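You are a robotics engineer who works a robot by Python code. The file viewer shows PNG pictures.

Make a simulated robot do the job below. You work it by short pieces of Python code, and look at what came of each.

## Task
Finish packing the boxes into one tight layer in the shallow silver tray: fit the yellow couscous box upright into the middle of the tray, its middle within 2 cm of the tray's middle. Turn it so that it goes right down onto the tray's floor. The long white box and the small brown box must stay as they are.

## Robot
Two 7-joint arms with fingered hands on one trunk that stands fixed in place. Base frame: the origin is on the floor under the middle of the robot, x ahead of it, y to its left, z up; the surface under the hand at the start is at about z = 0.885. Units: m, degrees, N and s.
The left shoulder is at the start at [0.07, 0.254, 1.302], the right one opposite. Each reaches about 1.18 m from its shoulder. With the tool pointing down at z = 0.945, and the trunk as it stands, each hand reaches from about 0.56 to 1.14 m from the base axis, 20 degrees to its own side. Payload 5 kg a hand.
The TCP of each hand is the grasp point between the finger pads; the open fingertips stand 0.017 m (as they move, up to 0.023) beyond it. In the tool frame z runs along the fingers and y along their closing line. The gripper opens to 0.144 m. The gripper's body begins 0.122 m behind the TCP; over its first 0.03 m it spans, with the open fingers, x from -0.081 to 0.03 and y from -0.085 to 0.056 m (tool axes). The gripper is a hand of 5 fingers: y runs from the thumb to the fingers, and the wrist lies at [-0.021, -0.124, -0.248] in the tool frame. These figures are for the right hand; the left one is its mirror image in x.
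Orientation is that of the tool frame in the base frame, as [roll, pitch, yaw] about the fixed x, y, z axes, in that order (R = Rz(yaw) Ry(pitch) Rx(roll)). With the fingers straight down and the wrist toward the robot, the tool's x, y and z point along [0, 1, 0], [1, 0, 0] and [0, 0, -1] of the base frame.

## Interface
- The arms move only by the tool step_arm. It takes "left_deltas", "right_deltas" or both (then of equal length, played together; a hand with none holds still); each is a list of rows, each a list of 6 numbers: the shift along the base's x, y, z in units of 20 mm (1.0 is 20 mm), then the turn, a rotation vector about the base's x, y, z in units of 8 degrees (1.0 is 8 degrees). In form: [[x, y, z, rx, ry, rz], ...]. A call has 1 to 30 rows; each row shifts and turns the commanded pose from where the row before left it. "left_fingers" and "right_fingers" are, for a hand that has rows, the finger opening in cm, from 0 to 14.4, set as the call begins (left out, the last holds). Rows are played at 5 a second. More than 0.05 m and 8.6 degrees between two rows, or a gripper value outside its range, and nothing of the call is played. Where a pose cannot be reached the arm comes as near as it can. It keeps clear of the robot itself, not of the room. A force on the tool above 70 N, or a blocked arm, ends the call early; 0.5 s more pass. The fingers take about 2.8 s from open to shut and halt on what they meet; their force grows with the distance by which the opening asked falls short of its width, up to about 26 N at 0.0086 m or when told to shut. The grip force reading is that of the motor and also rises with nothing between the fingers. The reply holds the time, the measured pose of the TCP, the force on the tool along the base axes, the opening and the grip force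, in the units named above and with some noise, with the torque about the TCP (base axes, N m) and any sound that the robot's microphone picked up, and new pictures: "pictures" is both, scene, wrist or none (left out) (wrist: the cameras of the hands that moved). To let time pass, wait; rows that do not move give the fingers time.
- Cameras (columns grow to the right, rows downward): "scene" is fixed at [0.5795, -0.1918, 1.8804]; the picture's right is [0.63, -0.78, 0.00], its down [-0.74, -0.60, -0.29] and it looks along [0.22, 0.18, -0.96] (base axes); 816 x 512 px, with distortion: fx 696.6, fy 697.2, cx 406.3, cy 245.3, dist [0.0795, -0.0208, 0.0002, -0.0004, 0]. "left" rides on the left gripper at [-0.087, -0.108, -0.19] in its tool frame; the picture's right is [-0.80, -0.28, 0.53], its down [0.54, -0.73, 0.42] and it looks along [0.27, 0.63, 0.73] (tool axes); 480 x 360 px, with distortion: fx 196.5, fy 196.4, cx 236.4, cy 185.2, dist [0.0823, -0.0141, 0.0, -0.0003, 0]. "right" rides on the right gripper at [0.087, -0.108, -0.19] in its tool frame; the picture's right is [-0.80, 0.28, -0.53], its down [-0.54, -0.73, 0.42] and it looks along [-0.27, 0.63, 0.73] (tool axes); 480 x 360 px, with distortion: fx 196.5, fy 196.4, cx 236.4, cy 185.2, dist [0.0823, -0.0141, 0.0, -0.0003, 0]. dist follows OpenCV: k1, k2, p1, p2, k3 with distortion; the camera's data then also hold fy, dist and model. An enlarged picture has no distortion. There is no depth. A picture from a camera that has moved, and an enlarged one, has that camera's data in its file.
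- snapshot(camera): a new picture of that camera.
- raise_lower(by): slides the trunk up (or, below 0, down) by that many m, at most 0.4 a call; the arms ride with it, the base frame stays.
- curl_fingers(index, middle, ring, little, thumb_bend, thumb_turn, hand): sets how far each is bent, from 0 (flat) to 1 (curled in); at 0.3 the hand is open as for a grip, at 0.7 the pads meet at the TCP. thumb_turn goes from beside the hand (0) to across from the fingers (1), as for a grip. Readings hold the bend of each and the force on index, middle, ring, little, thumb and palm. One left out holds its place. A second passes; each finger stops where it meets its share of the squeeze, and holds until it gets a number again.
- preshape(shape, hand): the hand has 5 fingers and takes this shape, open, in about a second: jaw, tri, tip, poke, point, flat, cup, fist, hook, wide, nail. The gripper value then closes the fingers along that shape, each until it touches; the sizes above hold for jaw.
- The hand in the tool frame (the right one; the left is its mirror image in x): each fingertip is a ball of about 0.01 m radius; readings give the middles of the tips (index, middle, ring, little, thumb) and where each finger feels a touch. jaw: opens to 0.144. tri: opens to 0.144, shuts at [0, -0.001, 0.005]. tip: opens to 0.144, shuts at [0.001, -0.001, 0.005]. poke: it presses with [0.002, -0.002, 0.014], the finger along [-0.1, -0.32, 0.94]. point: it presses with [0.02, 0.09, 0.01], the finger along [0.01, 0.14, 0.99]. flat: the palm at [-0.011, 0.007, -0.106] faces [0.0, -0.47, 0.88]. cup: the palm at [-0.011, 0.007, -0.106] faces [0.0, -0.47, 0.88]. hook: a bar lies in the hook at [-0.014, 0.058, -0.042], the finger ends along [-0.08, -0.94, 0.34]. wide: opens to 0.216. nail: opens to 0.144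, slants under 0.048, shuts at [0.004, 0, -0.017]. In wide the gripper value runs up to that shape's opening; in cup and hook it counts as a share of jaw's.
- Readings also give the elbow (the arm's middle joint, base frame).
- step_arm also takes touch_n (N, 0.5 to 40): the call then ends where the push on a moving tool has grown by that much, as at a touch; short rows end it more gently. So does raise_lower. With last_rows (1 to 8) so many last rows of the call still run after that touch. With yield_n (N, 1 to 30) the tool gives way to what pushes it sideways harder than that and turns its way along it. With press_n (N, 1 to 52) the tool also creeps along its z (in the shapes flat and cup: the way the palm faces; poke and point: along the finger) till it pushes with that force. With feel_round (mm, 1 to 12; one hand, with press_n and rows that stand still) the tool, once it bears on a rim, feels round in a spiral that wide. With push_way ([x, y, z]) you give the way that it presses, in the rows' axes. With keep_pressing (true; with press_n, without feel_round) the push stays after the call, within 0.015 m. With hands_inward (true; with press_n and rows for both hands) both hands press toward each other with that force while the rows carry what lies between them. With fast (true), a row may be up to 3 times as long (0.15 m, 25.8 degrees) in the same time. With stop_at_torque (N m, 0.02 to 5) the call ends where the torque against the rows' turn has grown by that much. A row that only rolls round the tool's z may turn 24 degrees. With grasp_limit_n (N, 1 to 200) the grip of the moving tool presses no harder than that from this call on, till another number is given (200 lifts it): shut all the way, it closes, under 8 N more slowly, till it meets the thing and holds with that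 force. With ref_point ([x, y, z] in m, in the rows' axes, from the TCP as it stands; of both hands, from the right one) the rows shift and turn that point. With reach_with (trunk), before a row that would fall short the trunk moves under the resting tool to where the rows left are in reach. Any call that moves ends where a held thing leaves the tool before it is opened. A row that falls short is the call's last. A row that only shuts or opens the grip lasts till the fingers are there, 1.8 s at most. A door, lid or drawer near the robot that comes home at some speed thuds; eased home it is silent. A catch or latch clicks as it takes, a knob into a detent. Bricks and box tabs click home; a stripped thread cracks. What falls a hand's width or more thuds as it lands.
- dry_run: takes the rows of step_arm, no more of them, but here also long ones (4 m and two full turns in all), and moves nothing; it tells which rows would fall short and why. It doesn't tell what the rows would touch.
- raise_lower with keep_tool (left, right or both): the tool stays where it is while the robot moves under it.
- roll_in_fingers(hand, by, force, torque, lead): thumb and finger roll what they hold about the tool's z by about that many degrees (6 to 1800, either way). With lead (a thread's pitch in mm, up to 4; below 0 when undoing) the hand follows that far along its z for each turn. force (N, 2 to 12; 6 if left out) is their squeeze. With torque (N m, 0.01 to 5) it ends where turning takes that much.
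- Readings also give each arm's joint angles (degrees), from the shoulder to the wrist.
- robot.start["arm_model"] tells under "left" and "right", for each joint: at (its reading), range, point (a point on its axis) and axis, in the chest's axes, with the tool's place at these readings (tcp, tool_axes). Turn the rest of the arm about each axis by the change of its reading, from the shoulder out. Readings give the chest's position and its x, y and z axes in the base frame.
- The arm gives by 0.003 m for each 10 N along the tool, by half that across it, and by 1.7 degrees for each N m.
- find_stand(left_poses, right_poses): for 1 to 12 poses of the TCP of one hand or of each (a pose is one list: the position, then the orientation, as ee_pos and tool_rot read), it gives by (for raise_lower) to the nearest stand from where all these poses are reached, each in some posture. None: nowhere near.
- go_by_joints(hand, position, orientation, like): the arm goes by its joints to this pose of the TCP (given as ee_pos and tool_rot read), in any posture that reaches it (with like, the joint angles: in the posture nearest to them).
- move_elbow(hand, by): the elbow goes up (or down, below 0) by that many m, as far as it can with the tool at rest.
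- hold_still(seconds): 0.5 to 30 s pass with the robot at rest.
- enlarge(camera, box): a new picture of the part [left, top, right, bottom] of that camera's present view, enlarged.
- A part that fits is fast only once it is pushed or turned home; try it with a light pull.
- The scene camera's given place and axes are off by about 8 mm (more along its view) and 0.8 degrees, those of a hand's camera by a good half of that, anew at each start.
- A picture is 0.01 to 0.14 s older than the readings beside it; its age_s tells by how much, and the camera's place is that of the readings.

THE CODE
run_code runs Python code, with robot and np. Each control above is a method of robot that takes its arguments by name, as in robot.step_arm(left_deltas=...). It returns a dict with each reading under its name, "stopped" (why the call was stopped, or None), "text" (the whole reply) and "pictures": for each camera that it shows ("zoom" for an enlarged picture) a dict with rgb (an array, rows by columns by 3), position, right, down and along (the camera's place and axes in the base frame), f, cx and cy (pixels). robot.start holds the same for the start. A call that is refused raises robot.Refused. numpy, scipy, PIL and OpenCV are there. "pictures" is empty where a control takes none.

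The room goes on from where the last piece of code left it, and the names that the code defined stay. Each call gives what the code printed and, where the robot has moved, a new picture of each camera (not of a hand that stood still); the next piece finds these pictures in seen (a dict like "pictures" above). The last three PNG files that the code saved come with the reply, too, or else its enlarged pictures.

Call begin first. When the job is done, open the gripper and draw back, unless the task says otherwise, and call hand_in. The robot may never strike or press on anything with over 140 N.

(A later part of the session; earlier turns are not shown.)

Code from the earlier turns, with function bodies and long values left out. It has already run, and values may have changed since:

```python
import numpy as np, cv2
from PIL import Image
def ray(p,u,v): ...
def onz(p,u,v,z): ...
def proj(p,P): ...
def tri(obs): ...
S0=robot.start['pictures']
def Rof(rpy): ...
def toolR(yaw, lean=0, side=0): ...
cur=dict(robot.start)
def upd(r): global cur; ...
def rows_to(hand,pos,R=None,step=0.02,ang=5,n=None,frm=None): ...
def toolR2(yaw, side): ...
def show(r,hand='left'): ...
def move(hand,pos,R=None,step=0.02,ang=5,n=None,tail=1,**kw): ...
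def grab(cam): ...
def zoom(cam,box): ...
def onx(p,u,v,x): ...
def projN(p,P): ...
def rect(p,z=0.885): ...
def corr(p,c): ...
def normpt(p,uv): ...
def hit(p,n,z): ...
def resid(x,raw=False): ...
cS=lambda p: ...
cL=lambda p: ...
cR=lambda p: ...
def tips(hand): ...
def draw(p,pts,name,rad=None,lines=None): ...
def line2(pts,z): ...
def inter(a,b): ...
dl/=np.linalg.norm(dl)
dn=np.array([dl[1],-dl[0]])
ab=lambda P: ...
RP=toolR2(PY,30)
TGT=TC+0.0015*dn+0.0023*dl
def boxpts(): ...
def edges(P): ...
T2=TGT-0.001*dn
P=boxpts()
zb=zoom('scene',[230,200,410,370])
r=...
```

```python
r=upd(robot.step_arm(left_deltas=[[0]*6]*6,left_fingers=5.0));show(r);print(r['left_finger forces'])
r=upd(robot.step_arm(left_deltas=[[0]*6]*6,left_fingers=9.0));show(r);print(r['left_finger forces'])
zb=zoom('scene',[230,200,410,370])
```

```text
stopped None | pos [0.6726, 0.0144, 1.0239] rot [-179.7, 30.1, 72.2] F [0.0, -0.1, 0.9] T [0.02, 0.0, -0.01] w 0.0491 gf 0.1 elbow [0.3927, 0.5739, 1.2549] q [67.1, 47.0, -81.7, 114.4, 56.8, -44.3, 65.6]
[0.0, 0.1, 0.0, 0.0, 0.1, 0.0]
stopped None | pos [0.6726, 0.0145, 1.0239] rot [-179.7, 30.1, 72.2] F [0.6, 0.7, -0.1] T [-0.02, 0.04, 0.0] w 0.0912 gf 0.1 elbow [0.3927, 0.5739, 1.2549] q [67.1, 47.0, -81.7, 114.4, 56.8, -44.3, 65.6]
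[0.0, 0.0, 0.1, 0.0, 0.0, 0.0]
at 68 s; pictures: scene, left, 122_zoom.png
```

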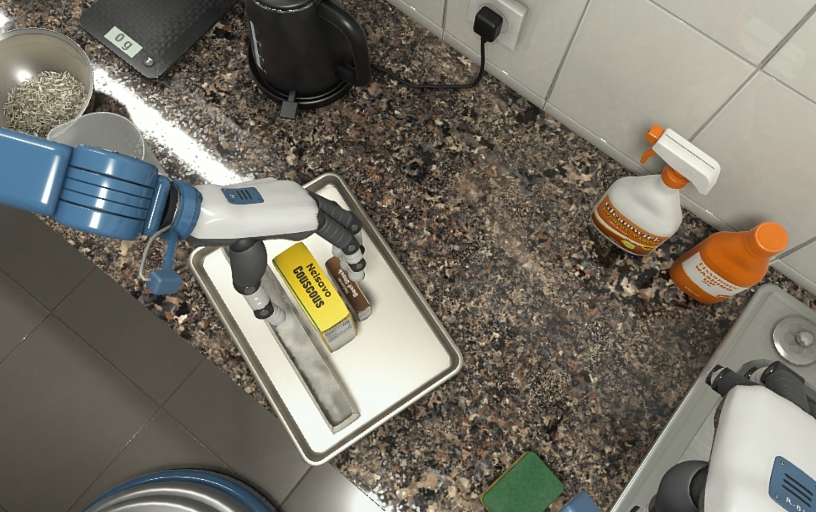

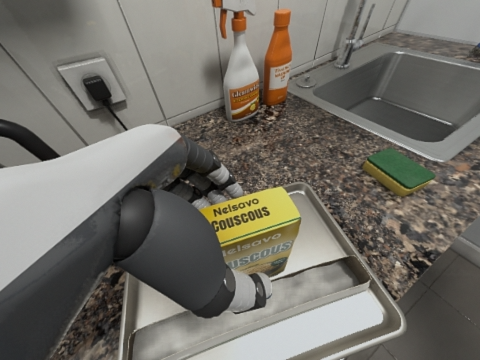

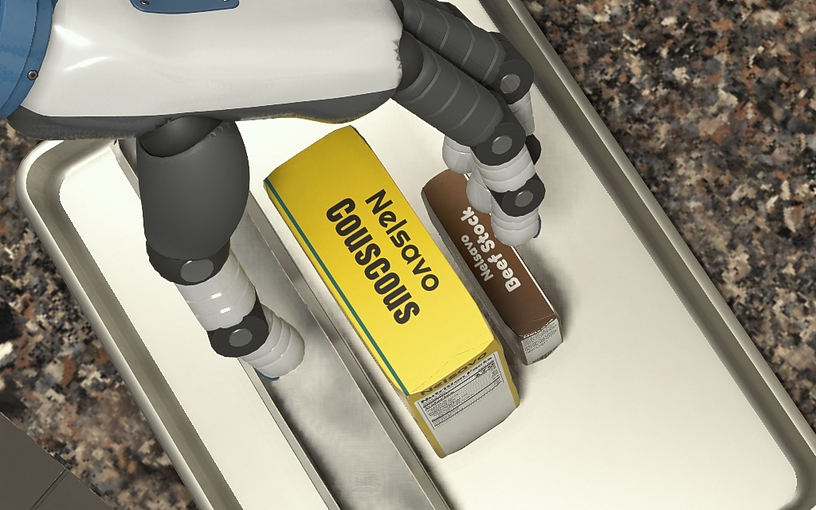

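```python
p0=np.array(cur['left_ee_pos'])
move('left',p0+np.r_[0.03*dl,0.10],None,step=0.01,touch_n=3)
move('left',[0.72,0.17,1.22],None,step=0.02,left_fingers=14.4,tail=4)
upd(robot.hold_still(seconds=2))
zb=zoom('scene',[230,200,410,370])
zf=zoom('scene',[170,160,480,480])
za=zoom('left',[240,150,420,320])
```

```text
stopped None | pos [0.6819, 0.0409, 1.1213] rot [-179.8, 30.1, 72.1] F [-0.2, -0.4, 0.6] T [0.02, -0.01, -0.01] w 0.0912 gf 0.0 elbow [0.3857, 0.5894, 1.3032] q [74.3, 50.4, -77.9, 116.5, 68.3, -49.3, 61.3]
stopped None | pos [0.7191, 0.1695, 1.2216] rot [-179.7, 30.1, 72.2] F [0.2, 0.0, -0.2] T [0.0, 0.02, 0.01] w 0.1399 gf 0.0 elbow [0.3325, 0.6386, 1.3493] q [80.3, 59.7, -71.9, 109.5, 91.0, -54.5, 40.5]
at 78 s; pictures: scene, left, 129_zoom.png, 130_zoom.png, 131_zoom.png
```

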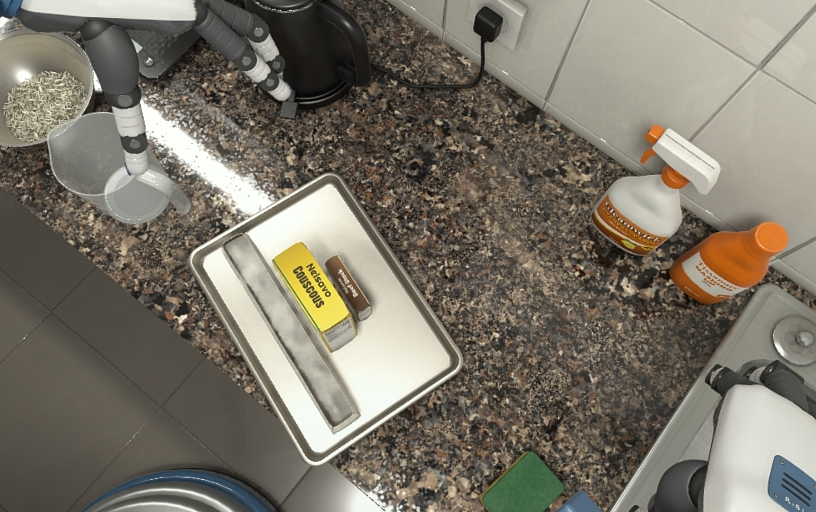

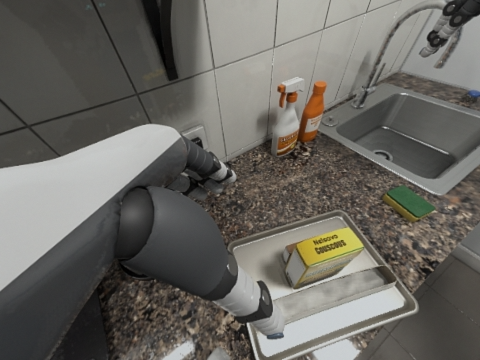

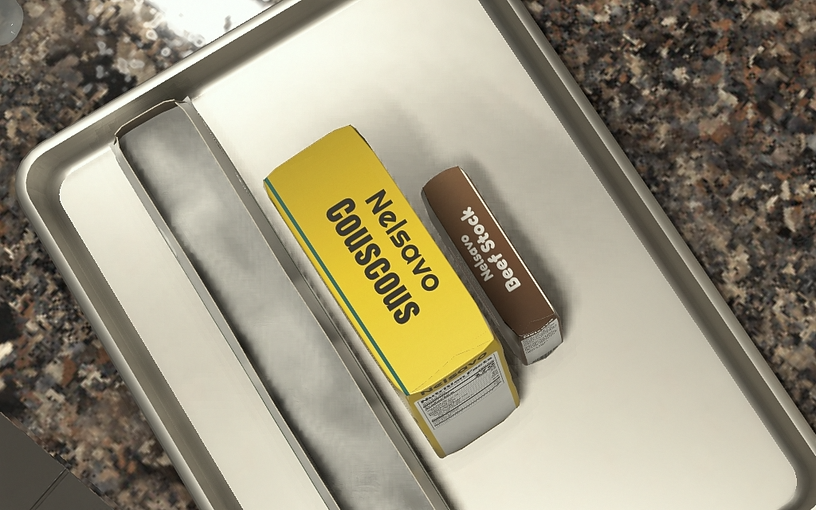

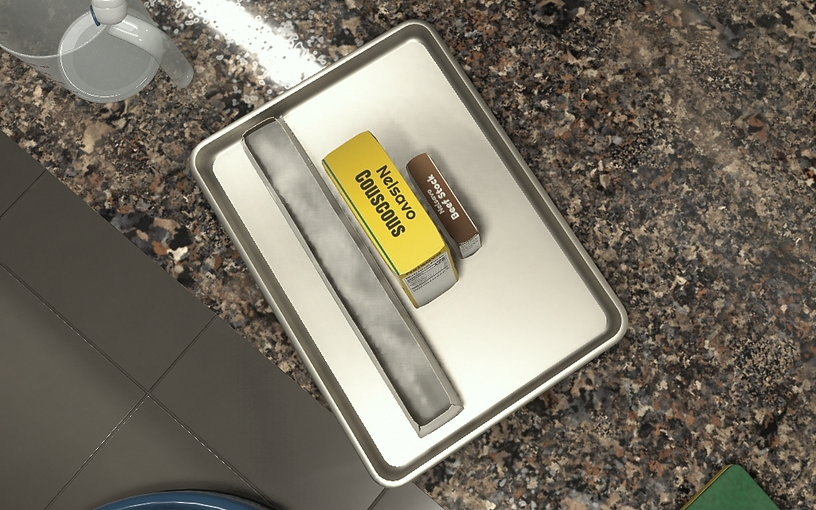

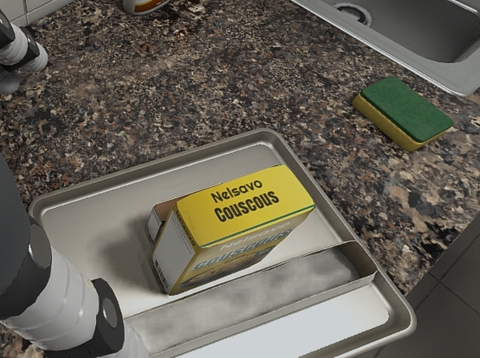

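```python
pts=[]
for a,b in [((264,180),(200,248)),((352,125),(176,203)),((497,341),(285,164)),((409,396),(314,206))]:
    X,e=tri([(cS(zb),*a),(cL(za),*b)]);print(X,ab(X),e);pts.append(X)
print('middle offset',ab(np.mean(pts,0)))
print('bottom corners',ab(onz(cS(zb),442,458,0.885)),ab(onz(cS(zb),519,403,0.885)))
A=S0['scene']['rgb'];B=seen['scene']['rgb']
Image.fromarray(np.clip(np.abs(A.astype(int)-B)*3,0,255).astype('u1')).save('d.png')
```

```text
[0.6658 0.0703 1.0501] [-0.0241  0.0544] [array([ 0.9, -1. ]), array([0.5, 0.6])]
[0.7059 0.0582 1.0491] [0.0178 0.055 ] [array([-0.4,  0.5]), array([-0.2, -0.3])]
[ 0.6743 -0.0482  1.051 ] [ 0.0201 -0.0559] [array([ 0.2, -0.3]), array([0.1, 0.1])]
[ 0.635  -0.0351  1.0498] [-0.0213 -0.0554] [array([ 0.2, -0.2]), array([0.1, 0.1])]
middle offset [-0.0019 -0.0005]
bottom corners [-0.0229 -0.0562] [ 0.0219 -0.054 ]
at 78 s; pictures: d.png
```

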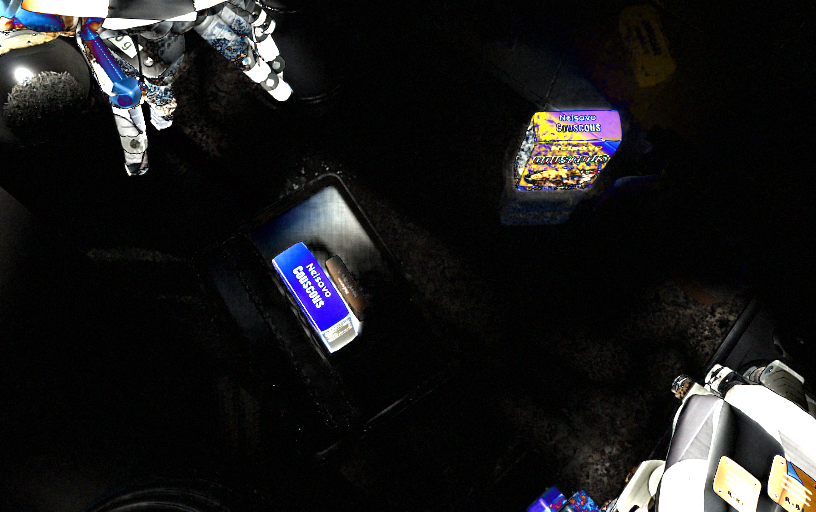

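Request:
hand_in()

```text
Handed in.
```

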